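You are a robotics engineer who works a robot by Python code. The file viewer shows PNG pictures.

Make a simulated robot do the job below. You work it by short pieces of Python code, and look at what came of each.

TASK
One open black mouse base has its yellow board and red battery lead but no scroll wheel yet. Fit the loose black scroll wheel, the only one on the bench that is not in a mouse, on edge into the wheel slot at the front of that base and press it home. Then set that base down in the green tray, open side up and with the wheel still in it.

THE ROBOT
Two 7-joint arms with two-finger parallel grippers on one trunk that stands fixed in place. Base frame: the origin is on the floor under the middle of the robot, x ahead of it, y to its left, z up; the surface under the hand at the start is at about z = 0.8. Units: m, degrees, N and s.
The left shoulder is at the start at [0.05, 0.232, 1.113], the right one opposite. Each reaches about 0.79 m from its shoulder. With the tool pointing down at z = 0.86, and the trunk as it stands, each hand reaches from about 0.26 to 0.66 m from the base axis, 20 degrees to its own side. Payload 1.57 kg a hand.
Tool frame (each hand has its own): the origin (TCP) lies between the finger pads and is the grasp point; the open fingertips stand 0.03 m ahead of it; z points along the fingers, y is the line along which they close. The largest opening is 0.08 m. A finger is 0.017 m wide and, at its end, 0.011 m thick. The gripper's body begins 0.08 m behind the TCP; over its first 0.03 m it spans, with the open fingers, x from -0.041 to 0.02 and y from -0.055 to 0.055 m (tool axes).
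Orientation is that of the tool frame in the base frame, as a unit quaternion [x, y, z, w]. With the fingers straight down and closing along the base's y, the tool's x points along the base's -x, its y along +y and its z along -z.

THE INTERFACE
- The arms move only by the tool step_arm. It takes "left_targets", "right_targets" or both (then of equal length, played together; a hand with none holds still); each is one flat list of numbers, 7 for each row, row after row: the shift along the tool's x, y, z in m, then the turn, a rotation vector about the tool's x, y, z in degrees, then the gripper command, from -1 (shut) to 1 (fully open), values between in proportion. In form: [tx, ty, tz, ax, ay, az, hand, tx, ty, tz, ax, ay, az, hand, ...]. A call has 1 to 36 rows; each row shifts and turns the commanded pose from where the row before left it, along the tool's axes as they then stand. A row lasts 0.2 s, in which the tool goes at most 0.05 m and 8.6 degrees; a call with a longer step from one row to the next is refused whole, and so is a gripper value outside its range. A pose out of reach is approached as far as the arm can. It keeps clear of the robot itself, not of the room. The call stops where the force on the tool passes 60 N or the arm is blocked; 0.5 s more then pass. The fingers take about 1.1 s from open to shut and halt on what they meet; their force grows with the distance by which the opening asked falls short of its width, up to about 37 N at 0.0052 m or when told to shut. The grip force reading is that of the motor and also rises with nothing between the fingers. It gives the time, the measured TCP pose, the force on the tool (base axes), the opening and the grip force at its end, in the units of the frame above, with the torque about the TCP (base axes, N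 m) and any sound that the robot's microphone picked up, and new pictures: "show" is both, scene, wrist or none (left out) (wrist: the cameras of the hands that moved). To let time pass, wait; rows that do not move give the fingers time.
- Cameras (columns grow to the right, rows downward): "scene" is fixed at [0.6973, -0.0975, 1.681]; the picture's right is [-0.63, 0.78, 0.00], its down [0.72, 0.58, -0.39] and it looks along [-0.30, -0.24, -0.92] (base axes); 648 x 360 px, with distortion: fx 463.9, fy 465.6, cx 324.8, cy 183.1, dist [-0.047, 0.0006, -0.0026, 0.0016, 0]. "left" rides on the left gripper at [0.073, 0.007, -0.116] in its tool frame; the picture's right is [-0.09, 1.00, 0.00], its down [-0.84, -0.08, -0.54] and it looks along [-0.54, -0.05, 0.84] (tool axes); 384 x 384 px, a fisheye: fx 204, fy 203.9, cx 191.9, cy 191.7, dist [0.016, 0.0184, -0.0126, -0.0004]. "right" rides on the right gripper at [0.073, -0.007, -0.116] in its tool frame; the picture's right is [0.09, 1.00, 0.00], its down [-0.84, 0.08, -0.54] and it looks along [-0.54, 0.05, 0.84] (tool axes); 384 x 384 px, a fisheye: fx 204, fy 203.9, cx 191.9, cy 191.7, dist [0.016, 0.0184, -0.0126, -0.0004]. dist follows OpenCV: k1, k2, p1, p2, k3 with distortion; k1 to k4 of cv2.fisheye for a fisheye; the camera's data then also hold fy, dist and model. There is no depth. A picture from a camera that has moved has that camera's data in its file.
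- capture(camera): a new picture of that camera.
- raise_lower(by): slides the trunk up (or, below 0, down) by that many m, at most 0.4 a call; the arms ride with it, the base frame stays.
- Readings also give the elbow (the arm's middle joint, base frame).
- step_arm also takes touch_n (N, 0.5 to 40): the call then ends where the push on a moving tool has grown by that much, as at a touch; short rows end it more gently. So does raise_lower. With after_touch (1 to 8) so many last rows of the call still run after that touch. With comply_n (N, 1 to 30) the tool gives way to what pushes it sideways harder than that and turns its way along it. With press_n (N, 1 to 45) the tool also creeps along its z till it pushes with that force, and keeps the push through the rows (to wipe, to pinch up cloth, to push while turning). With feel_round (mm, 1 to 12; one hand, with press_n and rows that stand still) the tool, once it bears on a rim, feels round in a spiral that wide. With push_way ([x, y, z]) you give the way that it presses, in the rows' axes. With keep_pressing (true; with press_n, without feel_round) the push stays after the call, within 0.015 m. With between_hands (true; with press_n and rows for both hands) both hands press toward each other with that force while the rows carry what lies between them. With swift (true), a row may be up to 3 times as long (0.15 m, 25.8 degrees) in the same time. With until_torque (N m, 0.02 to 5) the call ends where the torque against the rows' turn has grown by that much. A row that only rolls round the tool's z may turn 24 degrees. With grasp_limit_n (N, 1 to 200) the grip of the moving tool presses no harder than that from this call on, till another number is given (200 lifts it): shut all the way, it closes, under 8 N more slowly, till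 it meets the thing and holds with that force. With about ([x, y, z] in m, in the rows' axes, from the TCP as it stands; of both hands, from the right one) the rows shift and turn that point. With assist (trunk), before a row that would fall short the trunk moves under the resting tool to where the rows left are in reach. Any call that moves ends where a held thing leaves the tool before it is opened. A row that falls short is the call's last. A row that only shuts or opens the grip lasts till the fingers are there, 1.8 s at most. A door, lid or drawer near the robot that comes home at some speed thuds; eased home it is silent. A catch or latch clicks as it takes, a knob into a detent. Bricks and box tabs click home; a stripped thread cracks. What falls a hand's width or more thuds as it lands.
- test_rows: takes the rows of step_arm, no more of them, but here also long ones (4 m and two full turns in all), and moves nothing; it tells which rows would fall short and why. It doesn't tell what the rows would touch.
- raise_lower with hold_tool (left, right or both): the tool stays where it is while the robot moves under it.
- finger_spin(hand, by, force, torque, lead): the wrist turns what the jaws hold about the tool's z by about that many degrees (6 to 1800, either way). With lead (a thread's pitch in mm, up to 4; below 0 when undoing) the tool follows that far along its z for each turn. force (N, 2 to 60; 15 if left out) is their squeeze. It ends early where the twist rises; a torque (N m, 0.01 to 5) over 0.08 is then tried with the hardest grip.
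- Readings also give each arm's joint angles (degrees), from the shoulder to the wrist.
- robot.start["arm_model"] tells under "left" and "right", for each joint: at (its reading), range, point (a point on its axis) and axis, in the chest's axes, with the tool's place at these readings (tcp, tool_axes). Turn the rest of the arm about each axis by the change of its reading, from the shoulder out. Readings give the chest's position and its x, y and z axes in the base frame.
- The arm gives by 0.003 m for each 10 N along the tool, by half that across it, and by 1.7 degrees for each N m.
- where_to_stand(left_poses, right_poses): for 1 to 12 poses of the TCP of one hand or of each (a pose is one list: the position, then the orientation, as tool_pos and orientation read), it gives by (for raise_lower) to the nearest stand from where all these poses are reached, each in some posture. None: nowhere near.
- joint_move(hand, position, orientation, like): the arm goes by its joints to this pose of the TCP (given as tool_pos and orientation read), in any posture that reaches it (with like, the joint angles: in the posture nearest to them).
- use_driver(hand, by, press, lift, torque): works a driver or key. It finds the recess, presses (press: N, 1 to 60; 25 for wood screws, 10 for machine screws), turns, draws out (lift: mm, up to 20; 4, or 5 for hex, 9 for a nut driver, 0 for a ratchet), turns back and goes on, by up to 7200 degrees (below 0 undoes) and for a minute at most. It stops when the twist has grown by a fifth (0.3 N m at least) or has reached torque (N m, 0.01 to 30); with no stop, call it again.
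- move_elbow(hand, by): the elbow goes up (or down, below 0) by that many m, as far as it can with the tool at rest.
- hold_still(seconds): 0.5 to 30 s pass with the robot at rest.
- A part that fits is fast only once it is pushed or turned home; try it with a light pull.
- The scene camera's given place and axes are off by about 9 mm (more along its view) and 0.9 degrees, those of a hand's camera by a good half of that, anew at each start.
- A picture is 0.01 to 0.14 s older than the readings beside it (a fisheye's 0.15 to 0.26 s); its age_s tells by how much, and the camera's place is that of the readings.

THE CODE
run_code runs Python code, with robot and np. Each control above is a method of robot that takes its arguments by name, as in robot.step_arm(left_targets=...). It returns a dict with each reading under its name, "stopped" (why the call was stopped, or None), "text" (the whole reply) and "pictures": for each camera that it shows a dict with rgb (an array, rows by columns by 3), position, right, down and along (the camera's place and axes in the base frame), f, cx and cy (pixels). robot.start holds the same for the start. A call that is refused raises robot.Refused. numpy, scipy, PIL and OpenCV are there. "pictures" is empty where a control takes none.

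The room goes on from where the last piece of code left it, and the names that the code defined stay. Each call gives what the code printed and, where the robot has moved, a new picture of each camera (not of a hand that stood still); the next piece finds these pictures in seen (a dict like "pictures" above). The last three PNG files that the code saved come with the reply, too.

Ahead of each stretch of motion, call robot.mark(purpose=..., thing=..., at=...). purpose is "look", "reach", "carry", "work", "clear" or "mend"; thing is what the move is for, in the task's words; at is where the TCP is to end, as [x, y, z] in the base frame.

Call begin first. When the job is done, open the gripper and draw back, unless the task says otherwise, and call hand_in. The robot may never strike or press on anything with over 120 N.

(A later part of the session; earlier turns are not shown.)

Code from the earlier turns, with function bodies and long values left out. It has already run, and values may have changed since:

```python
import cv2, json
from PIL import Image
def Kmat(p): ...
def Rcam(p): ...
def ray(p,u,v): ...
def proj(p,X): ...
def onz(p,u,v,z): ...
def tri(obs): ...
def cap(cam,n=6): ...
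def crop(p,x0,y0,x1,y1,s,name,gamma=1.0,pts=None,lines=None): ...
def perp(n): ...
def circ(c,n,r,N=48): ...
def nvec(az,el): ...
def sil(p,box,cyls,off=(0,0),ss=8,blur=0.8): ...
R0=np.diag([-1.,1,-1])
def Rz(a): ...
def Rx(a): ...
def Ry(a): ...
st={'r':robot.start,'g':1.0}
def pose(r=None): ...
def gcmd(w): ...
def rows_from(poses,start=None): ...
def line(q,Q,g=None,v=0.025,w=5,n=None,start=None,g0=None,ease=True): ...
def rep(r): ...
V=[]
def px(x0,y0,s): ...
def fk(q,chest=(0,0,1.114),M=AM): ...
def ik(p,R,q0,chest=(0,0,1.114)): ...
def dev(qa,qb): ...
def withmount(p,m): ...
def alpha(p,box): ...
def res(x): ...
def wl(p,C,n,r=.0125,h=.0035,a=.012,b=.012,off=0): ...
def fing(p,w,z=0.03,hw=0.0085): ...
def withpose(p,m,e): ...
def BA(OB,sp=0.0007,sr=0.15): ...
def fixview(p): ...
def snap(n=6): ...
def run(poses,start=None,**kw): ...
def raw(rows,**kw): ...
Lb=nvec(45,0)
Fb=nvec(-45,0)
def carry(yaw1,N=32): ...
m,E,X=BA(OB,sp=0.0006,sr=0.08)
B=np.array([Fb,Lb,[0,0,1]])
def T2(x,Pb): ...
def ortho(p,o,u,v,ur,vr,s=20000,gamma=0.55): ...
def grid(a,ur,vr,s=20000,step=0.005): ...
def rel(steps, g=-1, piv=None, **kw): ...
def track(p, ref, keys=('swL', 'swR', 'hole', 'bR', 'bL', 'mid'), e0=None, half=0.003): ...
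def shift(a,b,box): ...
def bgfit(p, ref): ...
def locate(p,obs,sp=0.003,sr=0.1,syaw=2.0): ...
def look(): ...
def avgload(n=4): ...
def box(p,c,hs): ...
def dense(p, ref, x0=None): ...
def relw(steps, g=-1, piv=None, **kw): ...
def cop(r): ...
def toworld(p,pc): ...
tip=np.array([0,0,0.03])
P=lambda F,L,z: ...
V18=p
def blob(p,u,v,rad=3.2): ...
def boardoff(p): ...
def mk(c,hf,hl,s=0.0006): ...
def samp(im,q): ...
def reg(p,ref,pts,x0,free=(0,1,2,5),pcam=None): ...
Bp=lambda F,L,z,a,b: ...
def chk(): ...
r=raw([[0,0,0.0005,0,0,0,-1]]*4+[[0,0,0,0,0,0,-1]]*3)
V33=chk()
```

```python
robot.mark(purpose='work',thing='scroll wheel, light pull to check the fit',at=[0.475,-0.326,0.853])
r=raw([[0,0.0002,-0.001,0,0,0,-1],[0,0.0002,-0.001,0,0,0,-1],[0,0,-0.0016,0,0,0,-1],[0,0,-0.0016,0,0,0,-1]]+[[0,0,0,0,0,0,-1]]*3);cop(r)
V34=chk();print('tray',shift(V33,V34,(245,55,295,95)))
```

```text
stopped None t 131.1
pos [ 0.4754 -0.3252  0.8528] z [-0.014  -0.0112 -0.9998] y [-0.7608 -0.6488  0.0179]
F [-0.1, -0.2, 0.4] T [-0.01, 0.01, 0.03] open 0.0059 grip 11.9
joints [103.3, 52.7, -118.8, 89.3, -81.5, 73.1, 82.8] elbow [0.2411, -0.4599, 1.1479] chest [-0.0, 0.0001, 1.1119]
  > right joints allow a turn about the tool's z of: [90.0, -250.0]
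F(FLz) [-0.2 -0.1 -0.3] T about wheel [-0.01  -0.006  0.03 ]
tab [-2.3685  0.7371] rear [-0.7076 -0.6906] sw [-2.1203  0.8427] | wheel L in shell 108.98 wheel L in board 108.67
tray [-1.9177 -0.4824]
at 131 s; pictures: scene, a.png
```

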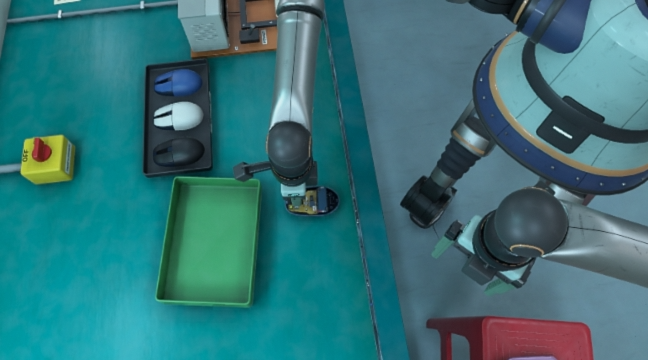

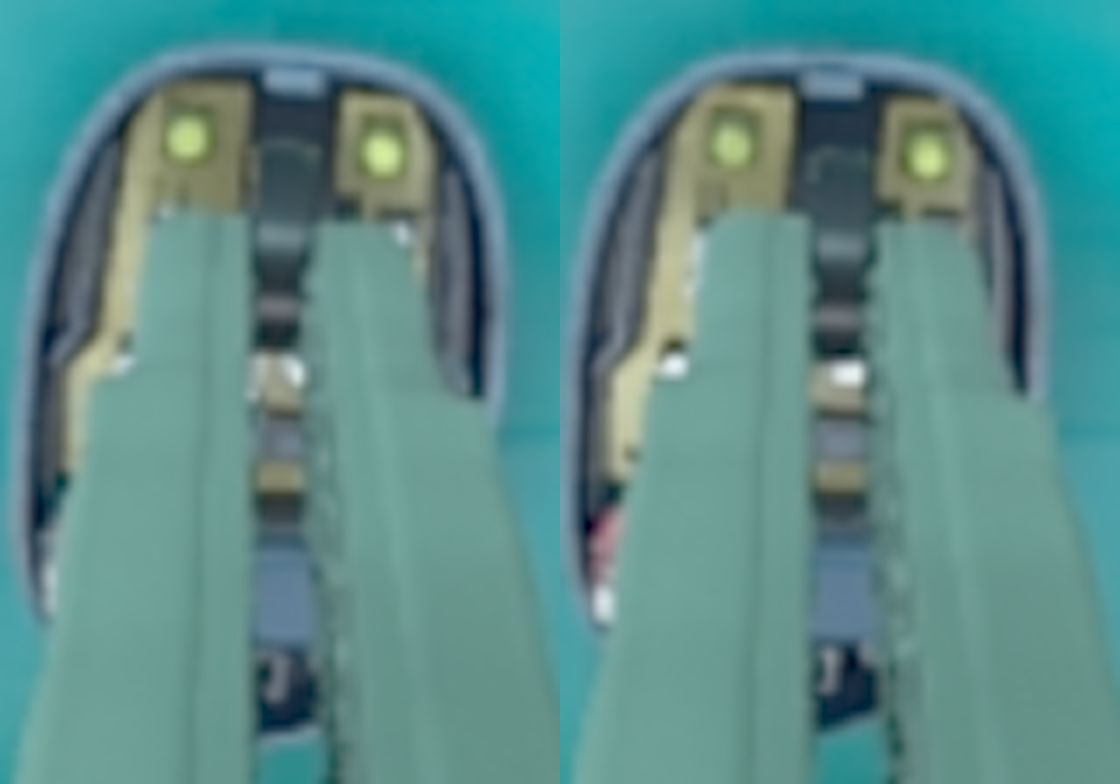

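```python
p=chk()
s=cap('scene',4)
Image.fromarray(s['rgb']).resize((1296,720),Image.LANCZOS).save('s.png')
Image.fromarray(p['rgb']).resize((1152,1152),Image.LANCZOS).save('r.png')
print(st['g'], st.get('e'))
```

```text
tab [-2.3567  0.761 ] rear [-0.7063 -0.6948] sw [-2.1194  0.8391] | wheel L in shell 108.99 wheel L in board 108.67
-1.0 [-0.0034  0.0054  0.0002 -0.0006  0.0002  0.0663]
at 131 s; pictures: a.png, s.png, r.png
```

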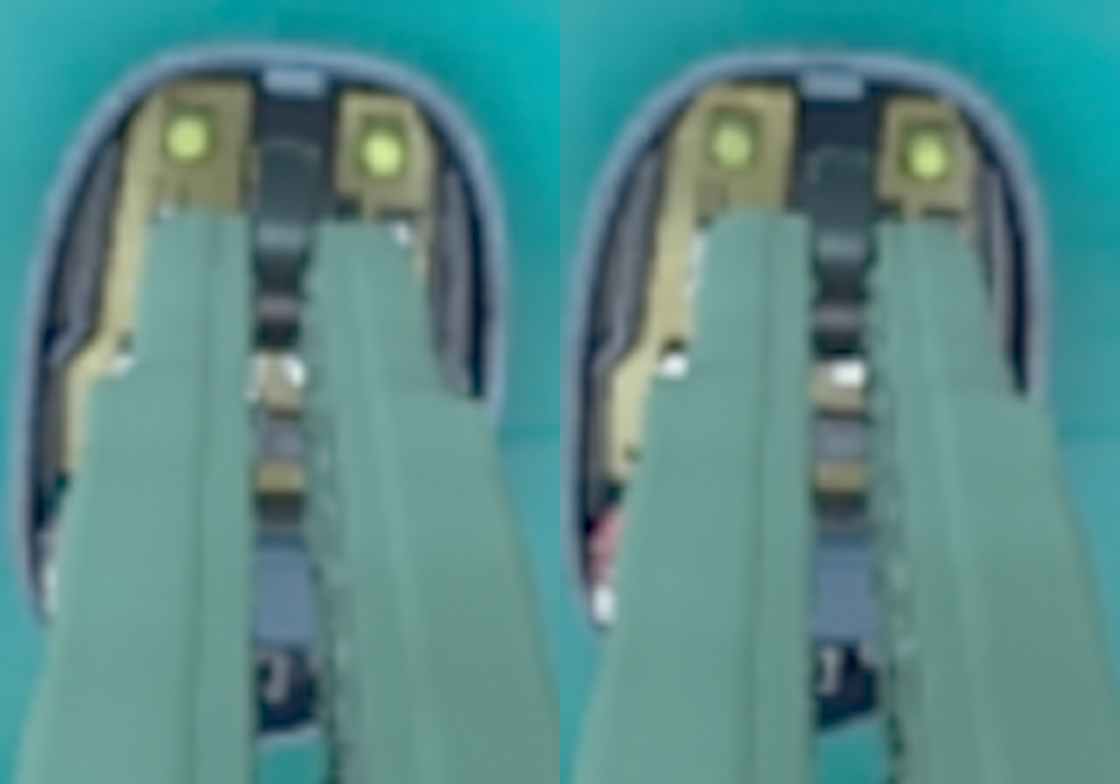

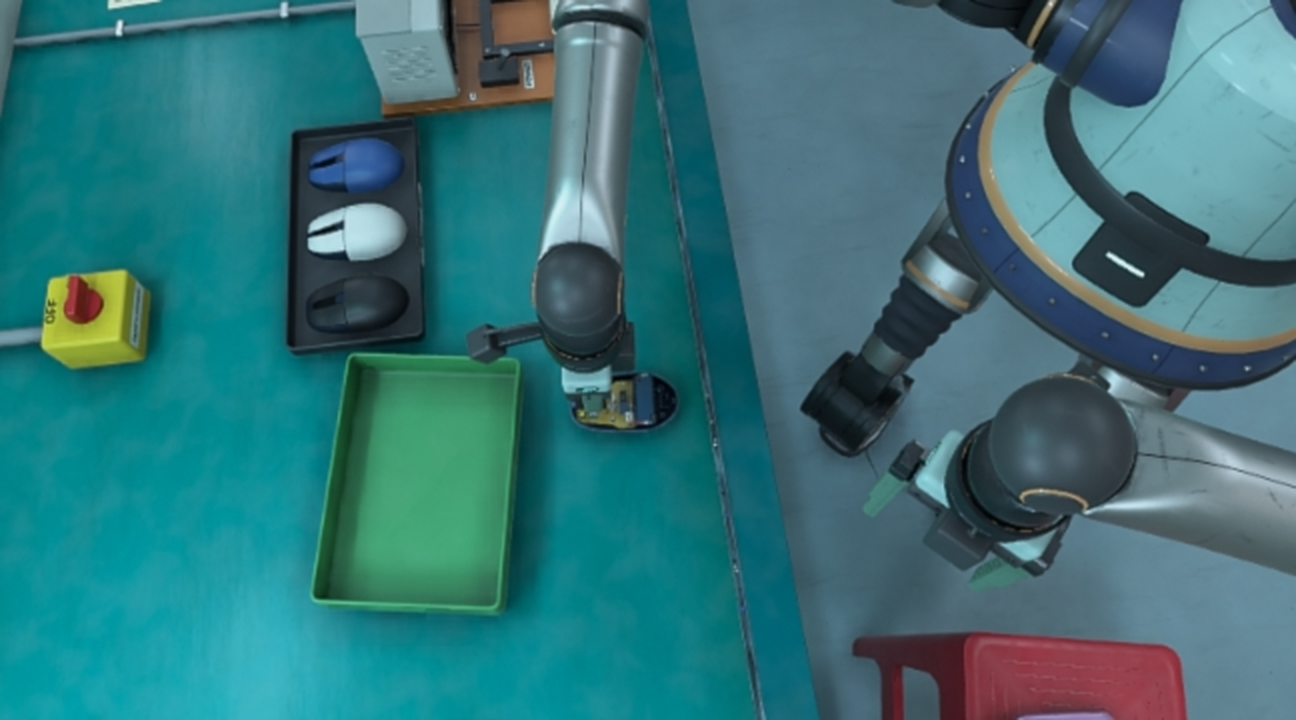

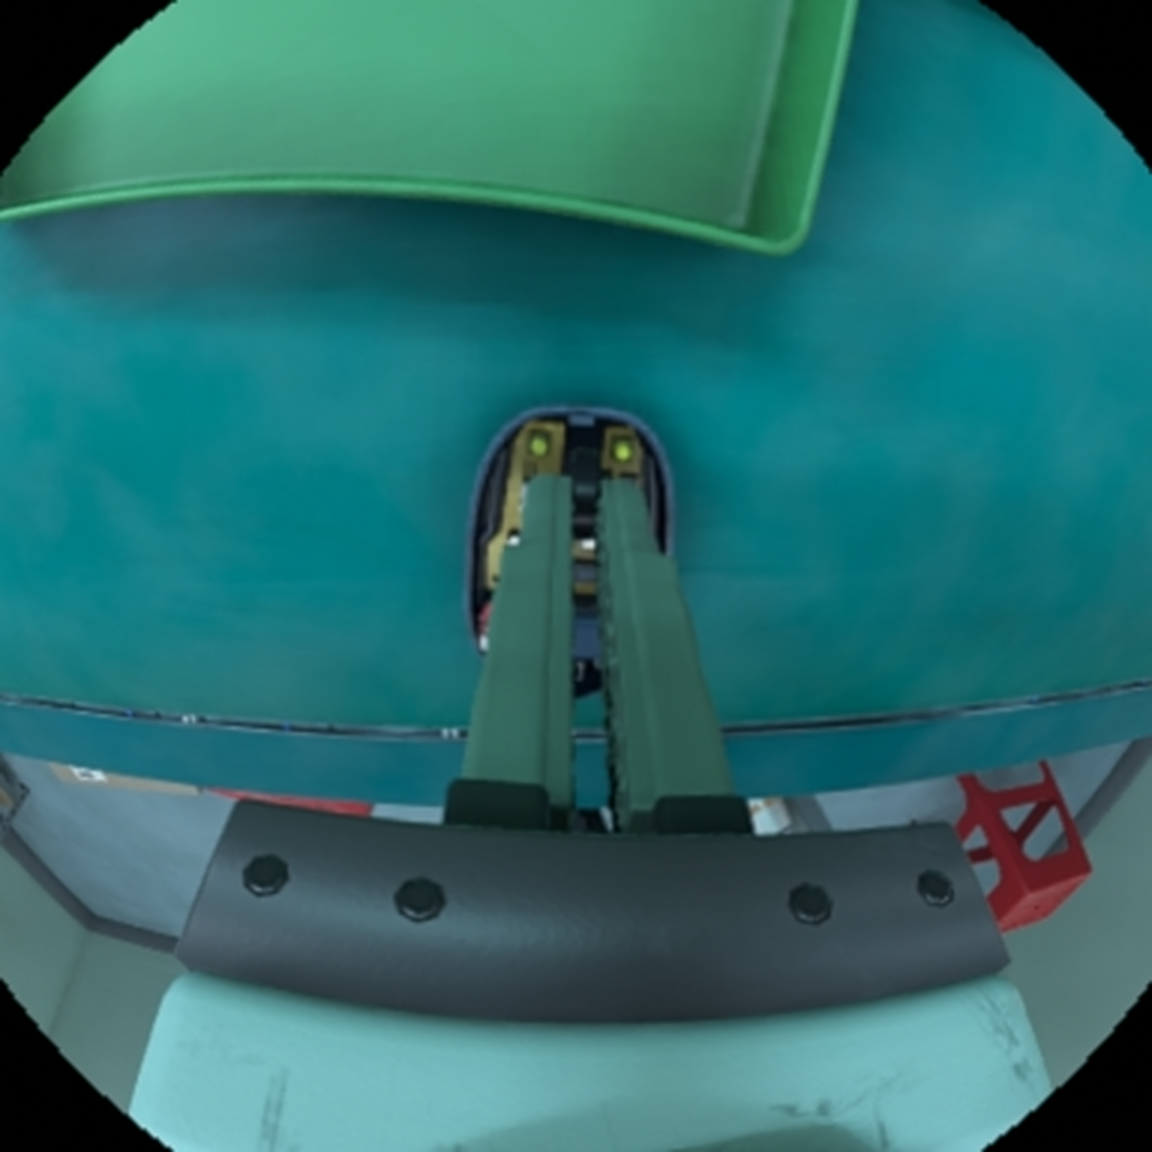

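```python
p0,R_=pose()
robot.mark(purpose="work",thing="scroll wheel in the mouse base",at=[float(x) for x in p0+R_[:,2]*0.003])
rows=[[0,-0.0001,0.0010,0,0,0,-1],[0,-0.0001,0.0008,0,0,0,-1],[0,-0.0001,0.0006,0,0,0,-1],[0,0,0.0004,0,0,0,-1]]+[[0,0,0,0,0,0,-1]]*3
r=raw(rows)
print(r['right_mean force'])
p=chk()
```

```text
stopped None t 132.6
pos [ 0.4753 -0.3256  0.85  ] z [-0.014  -0.0112 -0.9998] y [-0.7608 -0.6488  0.0179]
F [0.5, -0.9, 1.7] T [-0.08, -0.02, 0.03] open 0.0059 grip 11.5
joints [102.9, 52.5, -118.9, 89.0, -81.6, 72.8, 82.8] elbow [0.2389, -0.4566, 1.1434] chest [-0.0001, 0.0001, 1.1119]
  > right joints allow a turn about the tool's z of: [90.0, -250.0]
[0.21, -0.34, 1.39]
tab [-2.523  0.894] rear [-0.3672  0.8261] sw [-2.3059  1.1219] | wheel L in shell 108.86 wheel L in board 108.52
at 133 s; pictures: scene, a.png
```

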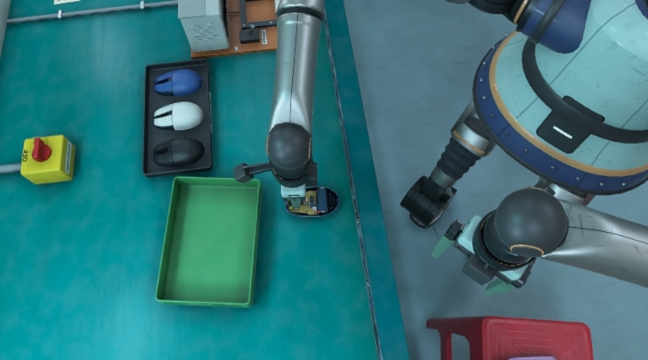

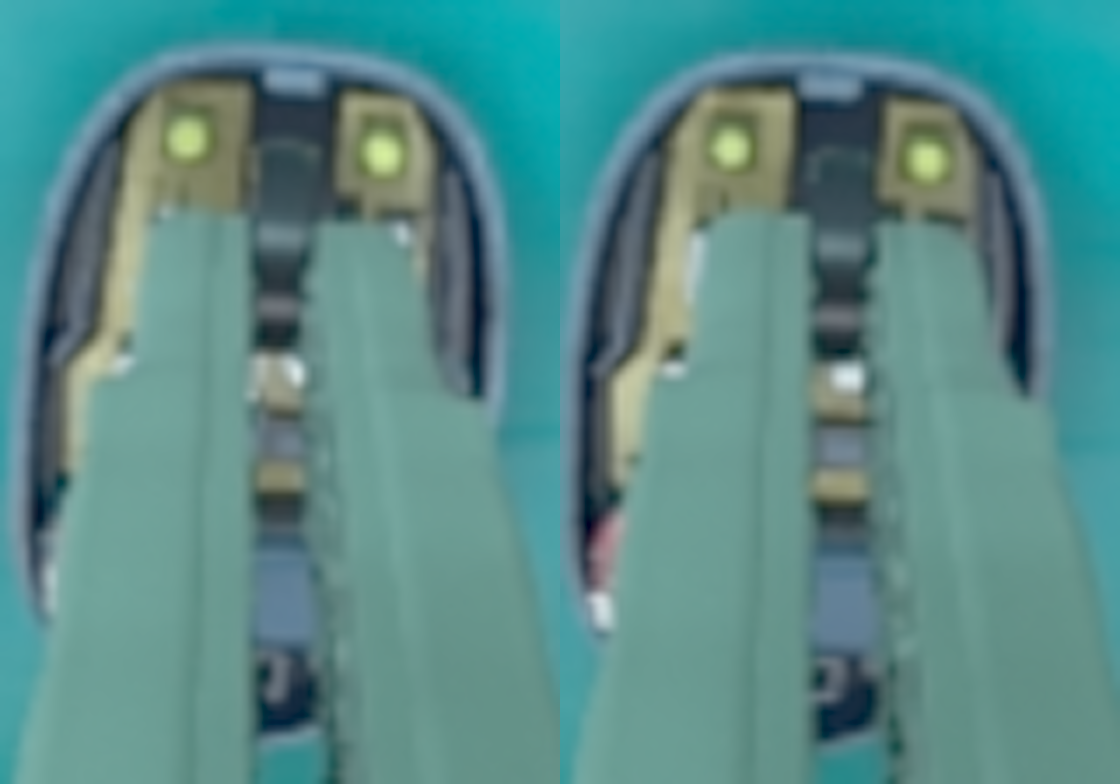

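```python
print({k:np.round(v,4) for k,v in X.items()})
s=cap('scene',8)
crop(s,140,160,350,320,6,'s.png',0.8)
```

```text
{'swR': array([ 0.4749, -0.3352,  0.8094]), 'swL': array([ 0.4908, -0.3194,  0.8092]), 'mid': array([ 0.4648, -0.3295,  0.8084]), 'enc': array([ 0.4847, -0.3098,  0.8171]), 'dpi': array([ 0.4645, -0.3042,  0.8082]), 'cap': array([ 0.4736, -0.2945,  0.8091]), 'bR': array([ 0.4177, -0.2818,  0.806 ]), 'bL': array([ 0.4378, -0.2617,  0.8056]), 'hole': array([ 0.435 , -0.3096,  0.8044]), 'hole2': array([ 0.4654, -0.279 ,  0.8036]), 'tab': array([ 0.4889, -0.3327,  0.8082]), 'slotR': array([ 0.4622, -0.3151,  0.8035]), 'slotL': array([ 0.4694, -0.308 ,  0.8038]), 'wheel': array([ 0.5646, -0.2673,  0.807 ]), 'up': array([ 0.561 , -0.2734,  0.8193]), 'dn': array([ 0.5677, -0.2617,  0.7984])}
at 133 s; pictures: s.png
```

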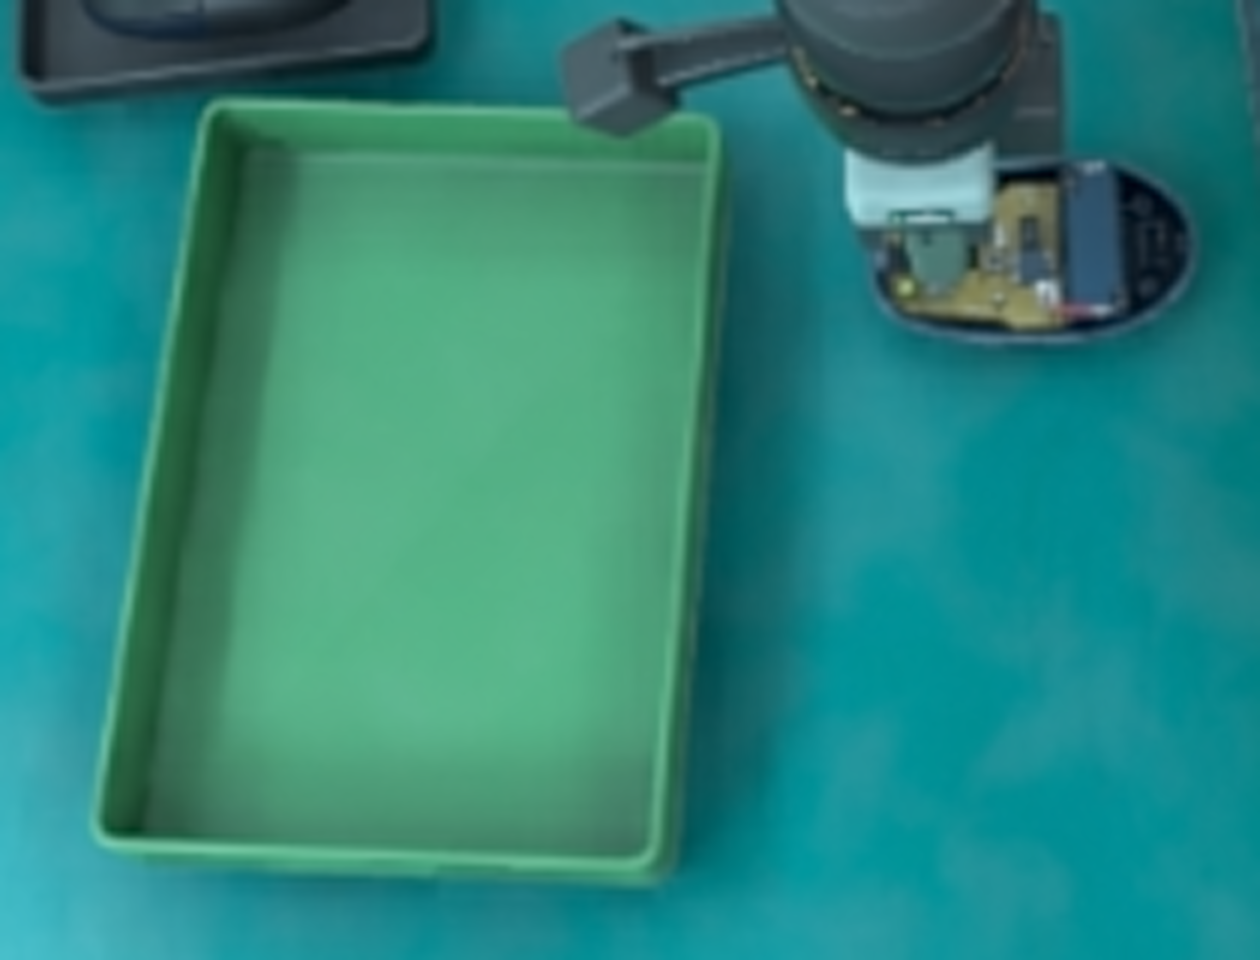

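```python
f=px(140,160,6)
cs={'nearR':(716,118),'nearL':(655,864),'farL':(98,843),'farR':(210,100)}
pw=withmount(V[-1],m)
g=px(0,0,3)
print('tri nearR',tri([(s,*f(714,122)),(pw,*g(795,245))]))
for z in (0.84,0.85,0.86):
    print(z,{k:np.round(onz(s,*f(*v),z)[:2],4) for k,v in cs.items()})
    print('   wrist',[np.round(onz(pw,*g(*v),z)[:2],4) for v in [(795,245),(600,207),(300,182),(10,212),(850,10)]])
print('base rear by scene',onz(s,*f(1195,245),0.806),'swL',onz(s,*f(904,287),0.8092),'side L',onz(s,*f(1040,342),0.806), 'sideR',onz(s,*f(1075,160),0.806))
print('swL by wrist',onz(pw,*g(539,445),0.8092),'swR',onz(pw,*g(623,451),0.8092))
```

```text
tri nearR (array([ 0.538 , -0.3658,  0.9908]), [np.float64(0.0005000543960971092), np.float64(0.0005000543960971266)])
0.84 {'nearR': array([ 0.5011, -0.4251]), 'nearL': array([ 0.691 , -0.2777]), 'farL': array([ 0.7934, -0.411 ]), 'farR': array([ 0.6028, -0.5599])}
   wrist [array([ 0.4965, -0.4036]), array([ 0.5268, -0.3795]), array([ 0.5736, -0.3451]), array([ 0.6388, -0.2969]), array([ 0.5266, -0.4459])]
0.85 {'nearR': array([ 0.5034, -0.4212]), 'nearL': array([ 0.691 , -0.2756]), 'farL': array([ 0.7923, -0.4073]), 'farR': array([ 0.6039, -0.5544])}
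   wrist [array([ 0.4993, -0.401 ]), array([ 0.5271, -0.379 ]), array([ 0.57  , -0.3474]), array([ 0.6299, -0.3032]), array([ 0.5269, -0.4398])]
0.86 {'nearR': array([ 0.5058, -0.4173]), 'nearL': array([ 0.6911, -0.2734]), 'farL': array([ 0.7911, -0.4035]), 'farR': array([ 0.6051, -0.5489])}
   wrist [array([ 0.5021, -0.3985]), array([ 0.5274, -0.3785]), array([ 0.5664, -0.3497]), array([ 0.6209, -0.3095]), array([ 0.5272, -0.4338])]
base rear by scene [ 0.4257 -0.2826  0.806 ] swL [ 0.4994 -0.3476  0.8092] side L [ 0.4848 -0.301   0.806 ] sideR [ 0.4274 -0.3333  0.806 ]
swL by wrist [ 0.493  -0.3276  0.8092] swR [ 0.4761 -0.3422  0.8092]
at 133 s; pictures: none, as the robot has not moved
```

```python
for i,v in enumerate(V):
    if i<14 or i%6==0: print(i,np.round(v['position'],3),np.round(v['along'],2))
ims=[]
for i in (0,1,2,4):
    q=withmount(V[i],m); lines=[]
    for z,c in ((0.84,(255,0,0)),(0.855,(255,255,0))):
        P3=[onz(pw,*g(*v),z) for v in [(850,10),(795,245),(600,207),(300,182),(10,212)]]
        P3=np.concatenate([np.linspace(a,b,8) for a,b in zip(P3[:-1],P3[1:])])
        lines.append((proj(q,P3),c))
    ims.append(crop(q,0,0,384,384,2,'a.png',0.8,lines=lines))
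Image.fromarray(np.vstack([np.hstack(ims[:2]),np.hstack(ims[2:])])).save('a.png')
```

```text
0 [ 0.198 -0.35   1.158] [ 0.54  0.05 -0.84]
1 [ 0.348 -0.334  1.037] [ 0.54  0.05 -0.84]
2 [ 0.43  -0.257  0.985] [ 0.44 -0.32 -0.84]
3 [ 0.477 -0.231  0.98 ] [ 0.36 -0.4  -0.84]
4 [ 0.511 -0.21   1.051] [ 0.33 -0.43 -0.84]
5 [ 0.578 -0.174  0.993] [-0.08 -0.67 -0.74]
6 [ 0.632 -0.174  0.936] [-0.43 -0.62 -0.65]
7 [ 0.616 -0.165  0.92 ] [-0.35 -0.69 -0.64]
8 [ 0.617 -0.165  0.918] [-0.35 -0.69 -0.64]
9 [ 0.503 -0.303  1.004] [-0.12 -0.05 -0.99]
10 [ 0.502 -0.303  0.98 ] [-0.12 -0.05 -0.99]
11 [ 0.5   -0.303  0.976] [-0.12 -0.05 -0.99]
12 [ 0.501 -0.303  0.975] [-0.12 -0.05 -0.99]
13 [ 0.501 -0.303  0.975] [-0.12 -0.05 -0.99]
18 [ 0.503 -0.302  0.973] [-0.15 -0.09 -0.98]
24 [ 0.506 -0.299  0.972] [-0.16 -0.09 -0.98]
30 [ 0.51  -0.296  0.98 ] [-0.16 -0.08 -0.98]
36 [ 0.515 -0.296  0.974] [-0.18 -0.09 -0.98]
42 [ 0.511 -0.299  0.973] [-0.17 -0.09 -0.98]
48 [ 0.514 -0.297  0.975] [-0.17 -0.09 -0.98]
54 [ 0.526 -0.377  0.969] [-0.4   0.36 -0.84]
60 [ 0.531 -0.374  0.966] [-0.39  0.38 -0.84]
66 [ 0.53  -0.376  0.971] [-0.39  0.38 -0.84]
72 [ 0.529 -0.376  0.967] [-0.4   0.37 -0.84]
at 133 s; pictures: a.png
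```

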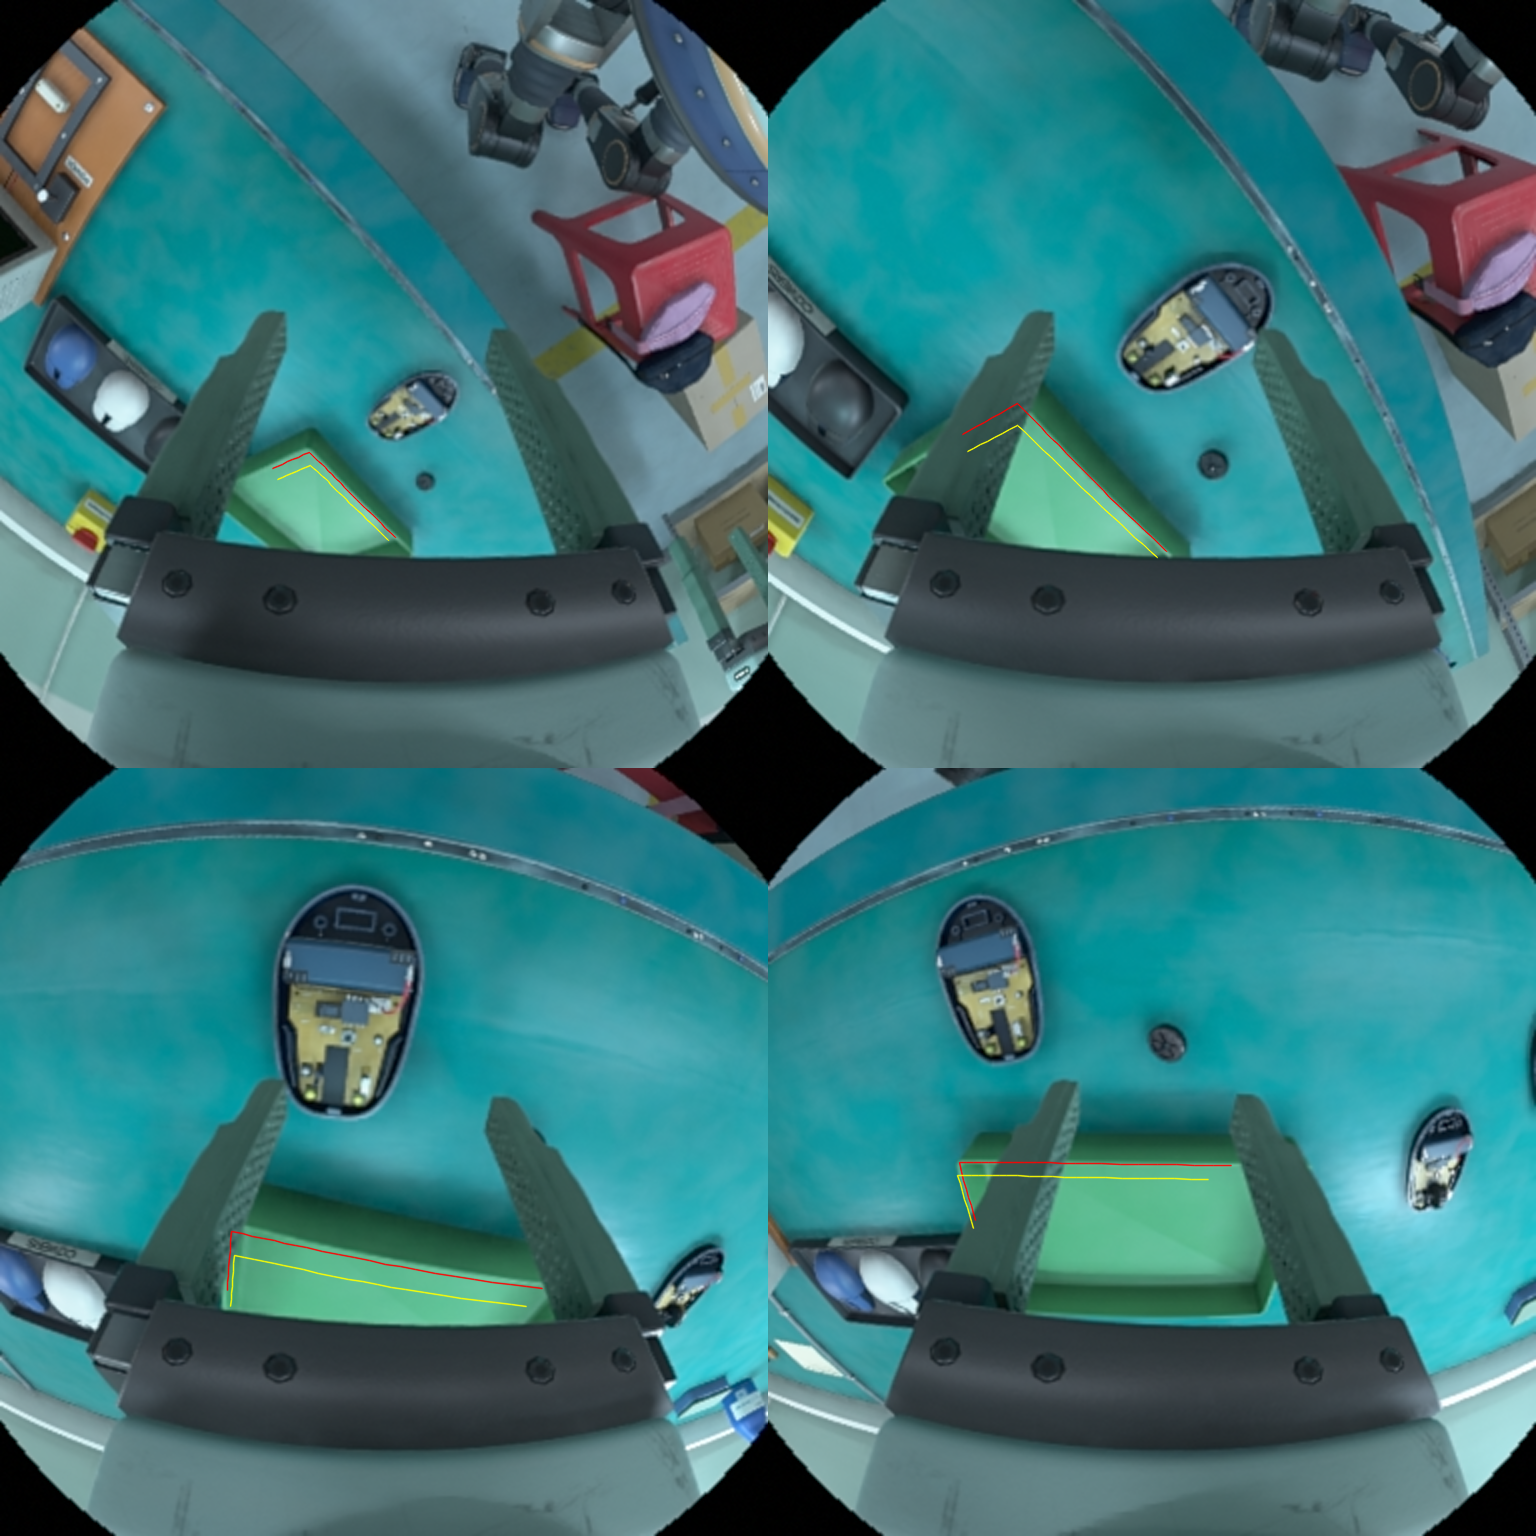

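```python
q=withmount(V[2],m)
c=B@np.array([0.53,0.1103,0.806]) if np.allclose(B[:,0],Fb) else np.array([0.53,0.1103,0.806])@B
I=ortho(q,c,Fb,Lb,(-0.065,0.065),(-0.045,0.045),9000,0.6)
I=np.ascontiguousarray(I)
for k in range(-6,7): cv2.line(I,(int((k*0.01+0.065)*9000),0),(int((k*0.01+0.065)*9000),I.shape[0]),(255,0,0) if k==0 else (255,255,255),1)
for k in (-0.03,0,0.03): cv2.line(I,(0,int((k+0.045)*9000)),(I.shape[1],int((k+0.045)*9000)),(255,255,0),1)
Image.fromarray(I).save('a.png')
tipT=np.array([0.5996,-0.4158,0.803])
for lean in (0,5,8,10,12,15):
    RT=Rz(127)@Ry(lean)@R0
    for dz in (0,0.065):
        try:
            o=ik(tipT+[0,0,dz]-RT@tip,RT,np.array(st['r']['right_joint angles']))
            print(lean,dz,np.round(RT[:,2],2),o)
        except Exception as e: print(e)
print([ (j['range']) for j in robot.start['arm_model']['right']['joints']] if 'joints' in robot.start['arm_model']['right'] else robot.start['arm_model']['right'].keys())
```

```text
0 0 [ 0.  0. -1.] (array([  84. ,   22.1, -108.9,    8.2,  -69.8,   81.1,   38.4]), np.float64(1.9))
0 0.065 [ 0.  0. -1.] (array([  92.1,   25.8, -109.7,   15.9,  -71.4,   86.8,   42.2]), np.float64(0.05))
5 0 [ 0.05 -0.07 -1.  ] (array([  88.9,   32.3, -112.8,   33. ,  -74.7,   73.6,   52.7]), np.float64(0.01))
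5 0.065 [ 0.05 -0.07 -1.  ] (array([  96.6,   34.1, -113.2,   36.9,  -75.1,   80. ,   54. ]), np.float64(0.01))
8 0 [ 0.08 -0.11 -0.99] (array([  90.8,   34.8, -114.9,   40.8,  -77.6,   70.5,   58.3]), np.float64(0.01))
8 0.065 [ 0.08 -0.11 -0.99] (array([  98.4,   36.5, -114.9,   44. ,  -77.7,   77.1,   58.8]), np.float64(0.01))
10 0 [ 0.1  -0.14 -0.98] (array([  91.9,   36.1, -116.3,   45. ,  -79.7,   68.6,   61.7]), np.float64(0.01))
10 0.065 [ 0.1  -0.14 -0.98] (array([  99.5,   37.7, -116. ,   48. ,  -79.6,   75.5,   61.8]), np.float64(0.01))
12 0 [ 0.13 -0.17 -0.98] (array([  92.9,   37.1, -117.6,   48.7,  -81.9,   67. ,   65. ]), np.float64(0.01))
12 0.065 [ 0.13 -0.17 -0.98] (array([ 100.4,   38.6, -117.1,   51.6,  -81.6,   74. ,   64.7]), np.float64(0.0))
15 0 [ 0.16 -0.21 -0.97] (array([  94.2,   38.2, -119.4,   53.6,  -85.5,   65. ,   69.9]), np.float64(0.0))
15 0.065 [ 0.16 -0.21 -0.97] (array([ 101.7,   39.8, -118.6,   56.4,  -84.8,   72.1,   69. ]), np.float64(0.0))
dict_keys(['at', 'range', 'point', 'axis', 'slides', 'tcp', 'tool_axes'])
at 133 s; pictures: a.png
```

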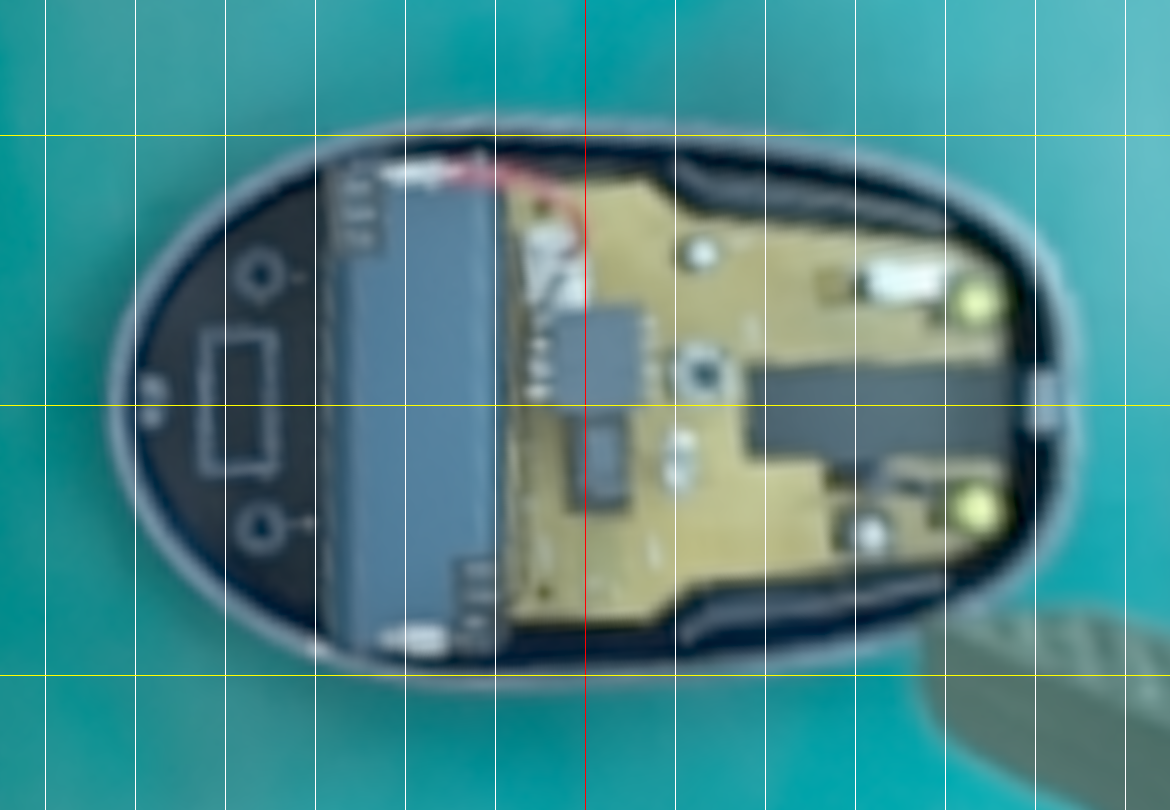

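```python
p0,R_=pose()
az=np.radians(-49.5); Fw=np.array([np.cos(az),np.sin(az),0]); Lw=np.array([-Fw[1],Fw[0],0])
wh=p0+R_@tip
gp=wh-Fw*0.038+Lw*0.0012
RG=Rz(130.5)@Ry(8)@R0
pre=np.r_[gp[:2],0.826]-RG@tip
robot.mark(purpose="clear",thing="scroll wheel",at=[float(x) for x in p0+[0,0,0.006]])
g1=gcmd(0.02)
r=raw([[0,0,0,0,0,0,g1],[0,0,-0.002,0,0,0,gcmd(0.024)],[0,0,-0.004,0,0,0,gcmd(0.036)]])
if 'pop' not in r['text'].lower():
    robot.mark(purpose="reach",thing="mouse base with the wheel",at=[float(x) for x in pre])
    p1,R1=pose()
    ps=line(pre,RG,g=1,n=7)
    ps=[(q+np.array([0,0,0.004*np.sin(np.pi*(i+1)/7)]),Q,min(1,gcmd(0.036)+(i+1)*0.37)) for i,(q,Q,_) in enumerate(ps)]
    r=run(ps)
p=snap(8)
crop(p,72,60,312,300,5,'r.png',0.6);
```

```text
stopped None t 133.8
pos [ 0.4767 -0.3257  0.8551] z [-0.013  -0.0138 -0.9998] y [-0.7608 -0.6488  0.0189]
F [0.6, 0.6, -0.1] T [-0.03, 0.01, 0.01] open 0.0358 grip 0.0
joints [103.4, 52.4, -118.5, 88.8, -81.3, 73.6, 82.6] elbow [0.2391, -0.4559, 1.1472] chest [-0.0, 0.0001, 1.1119]
  > right joints allow a turn about the tool's z of: [90.0, -250.0]
stopped None t 135.6
pos [ 0.4471 -0.2937  0.8571] z [ 0.0881 -0.1044 -0.9906] y [-0.7608 -0.649   0.0007]
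F [-0.3, -0.1, 0.3] T [-0.01, 0.02, 0.0] open 0.0804 grip 0.0
joints [106.5, 53.6, -120.6, 105.0, -92.8, 72.2, 100.1] elbow [0.2311, -0.4594, 1.1571] chest [-0.0, 0.0002, 1.1119]
  > right joints allow a turn about the tool's z of: [70.0, -270.0]
at 136 s; pictures: scene, right, r.png
```

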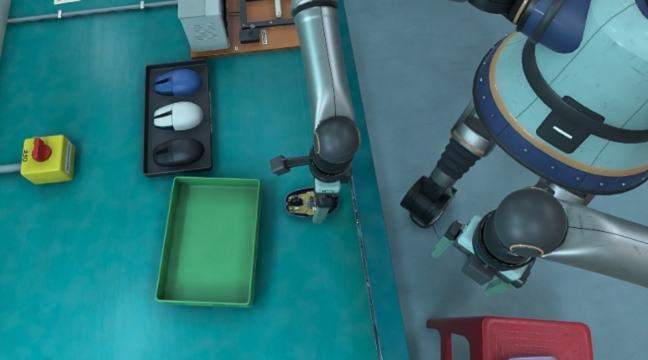

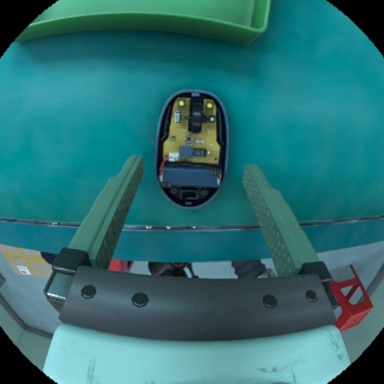

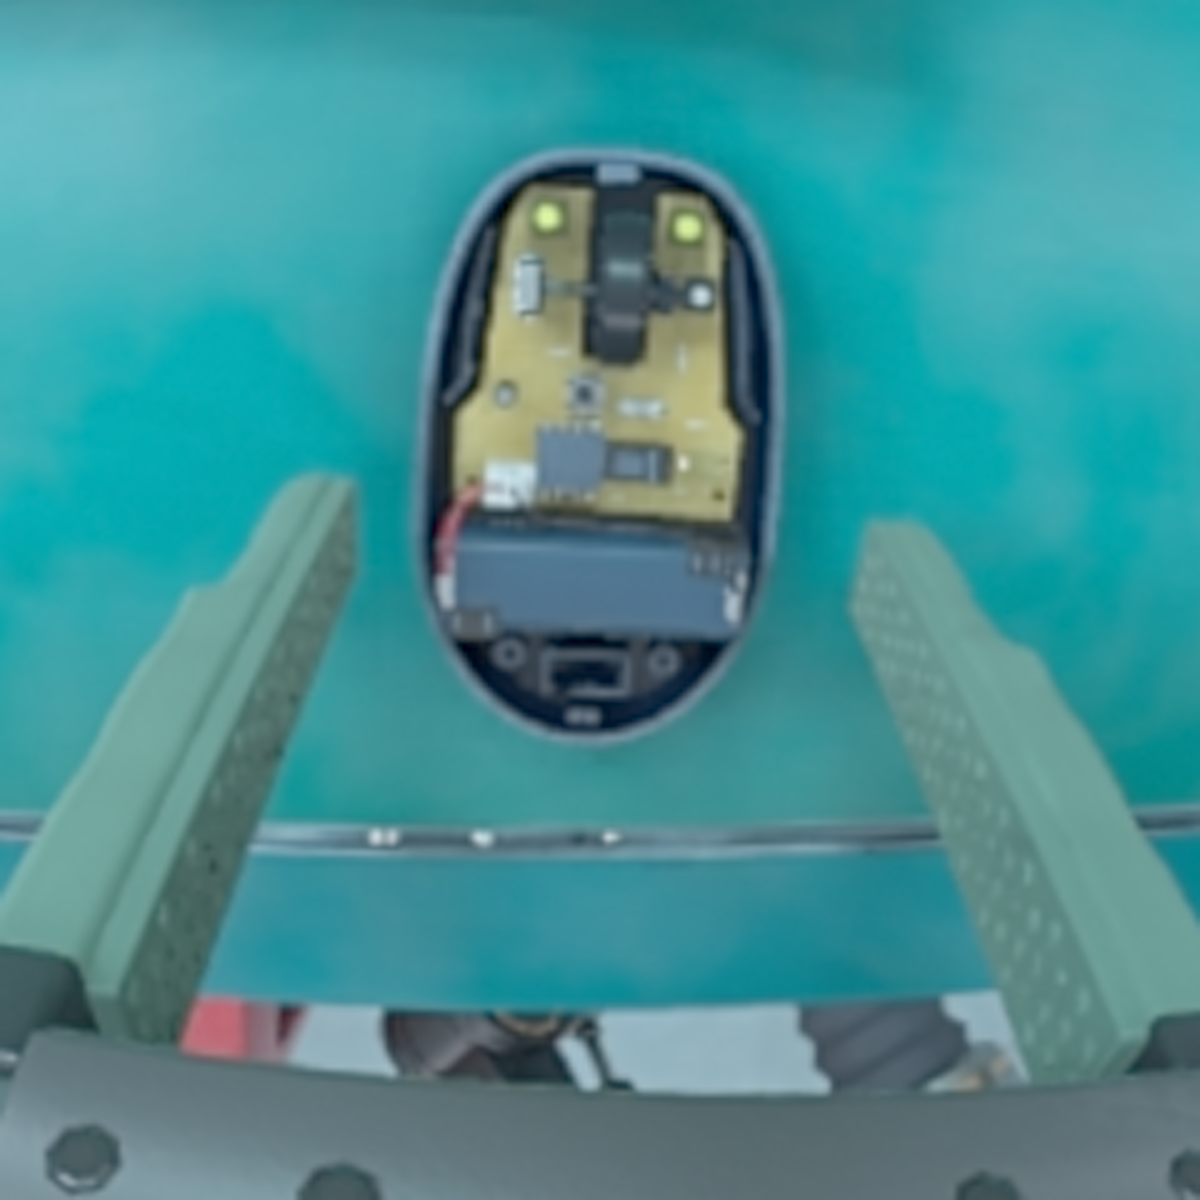

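```python
p=snap(16)
q=withmount(p,m); tp,TR=p['tool']; tp_tip=tp+TR@tip
c=np.r_[tp_tip[:2],0.806]
I=np.ascontiguousarray(ortho(q,c,Fw,Lw,(-0.06,0.07),(-0.045,0.045),9000,0.6))
for k in range(-6,7): cv2.line(I,(int((k*0.01+0.06)*9000),0),(int((k*0.01+0.06)*9000),I.shape[0]),(255,0,0) if k==0 else (255,255,255),1)
for k in (-0.04,-0.03,0,0.03,0.04): cv2.line(I,(0,int((k+0.045)*9000)),(I.shape[1],int((k+0.045)*9000)),(255,255,0),1)
Image.fromarray(I).save('a.png')
crop(p,165,88,230,145,18,'r.png',0.5);print(tp_tip)
```

```text
[ 0.4504 -0.2969  0.827 ]
at 136 s; pictures: a.png, r.png
```

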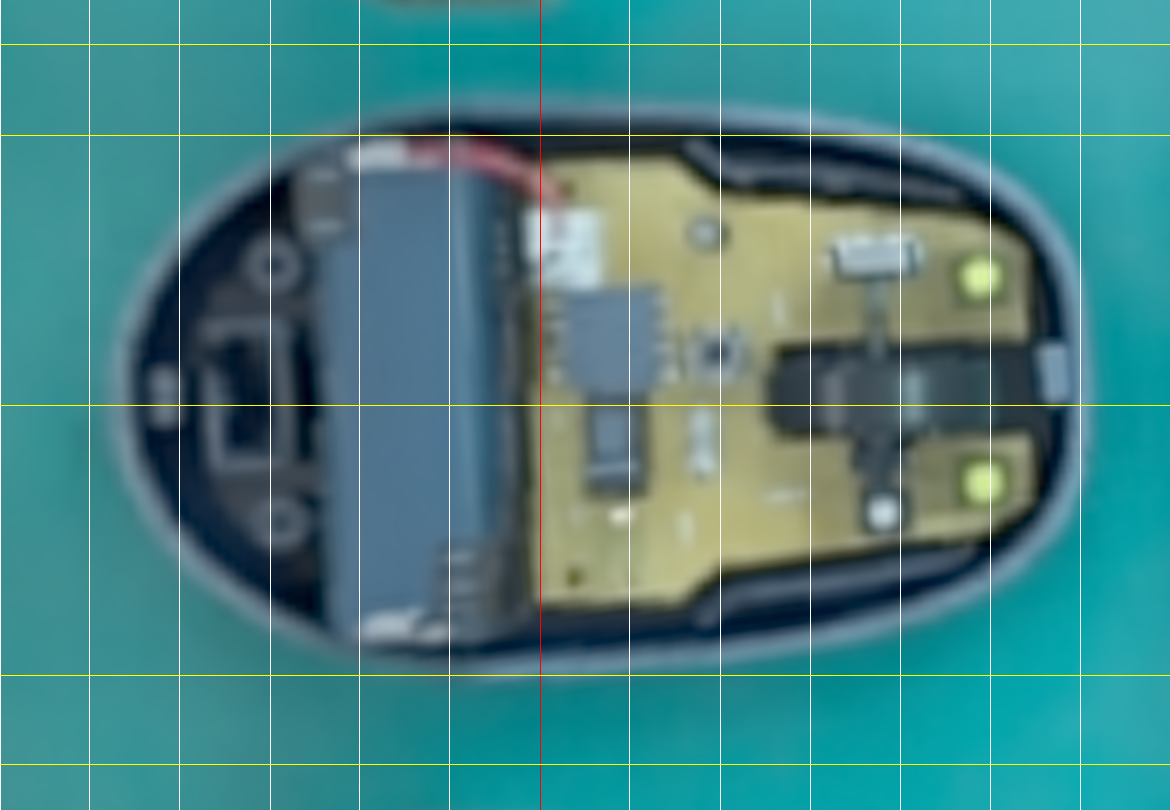

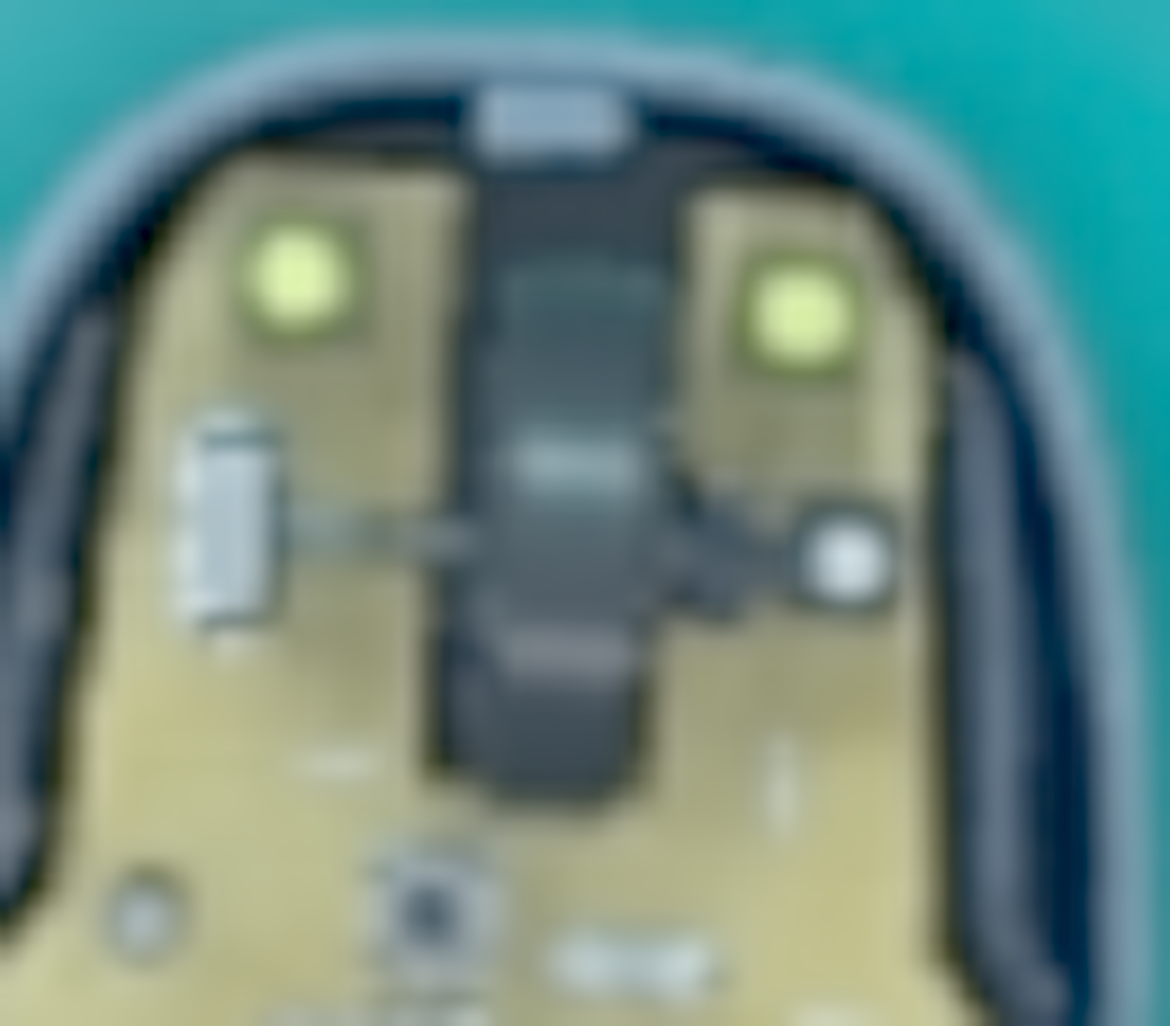

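```python
RG=Rz(132)@Ry(8)@R0
gt=np.r_[(tp_tip+Lw*0.002+Fw*0.0005)[:2],0.8006]-RG@tip
robot.mark(purpose="reach",thing="mouse base with the wheel",at=[float(x) for x in gt])
s0=(tp,TR)
r=run(line(gt,RG,g=1,n=7,start=s0),start=s0,touch_n=3)
p=snap(8)
print('tip',p['tool'][0]+p['tool'][1]@tip)
crop(p,72,60,312,300,5,'r.png',0.6);
```

```text
stopped stopped in row 7 (right hand): the force on the tool changed by as much as was asked; the commanded pose now lies on the row's line, as far along as the tool got t 137.9
pos [ 0.4496 -0.2913  0.8307] z [ 0.091  -0.0996 -0.9909] y [-0.7448 -0.6673 -0.0013]
F [0.6, 0.1, -0.1] T [0.02, 0.01, 0.03] open 0.0804 grip 0.1
joints [103.0, 52.6, -121.2, 103.8, -95.3, 69.1, 99.6] elbow [0.2362, -0.4566, 1.143] chest [-0.0, 0.0001, 1.1118]
  > right joints allow a turn about the tool's z of: [70.0, -270.0]
  > stopped in row 7 (right hand): the force on the tool changed by as much as was asked; the commanded pose now lies on the row's line, as far along as the tool got
tip [ 0.4522 -0.2943  0.801 ]
at 138 s; pictures: scene, right, r.png
```

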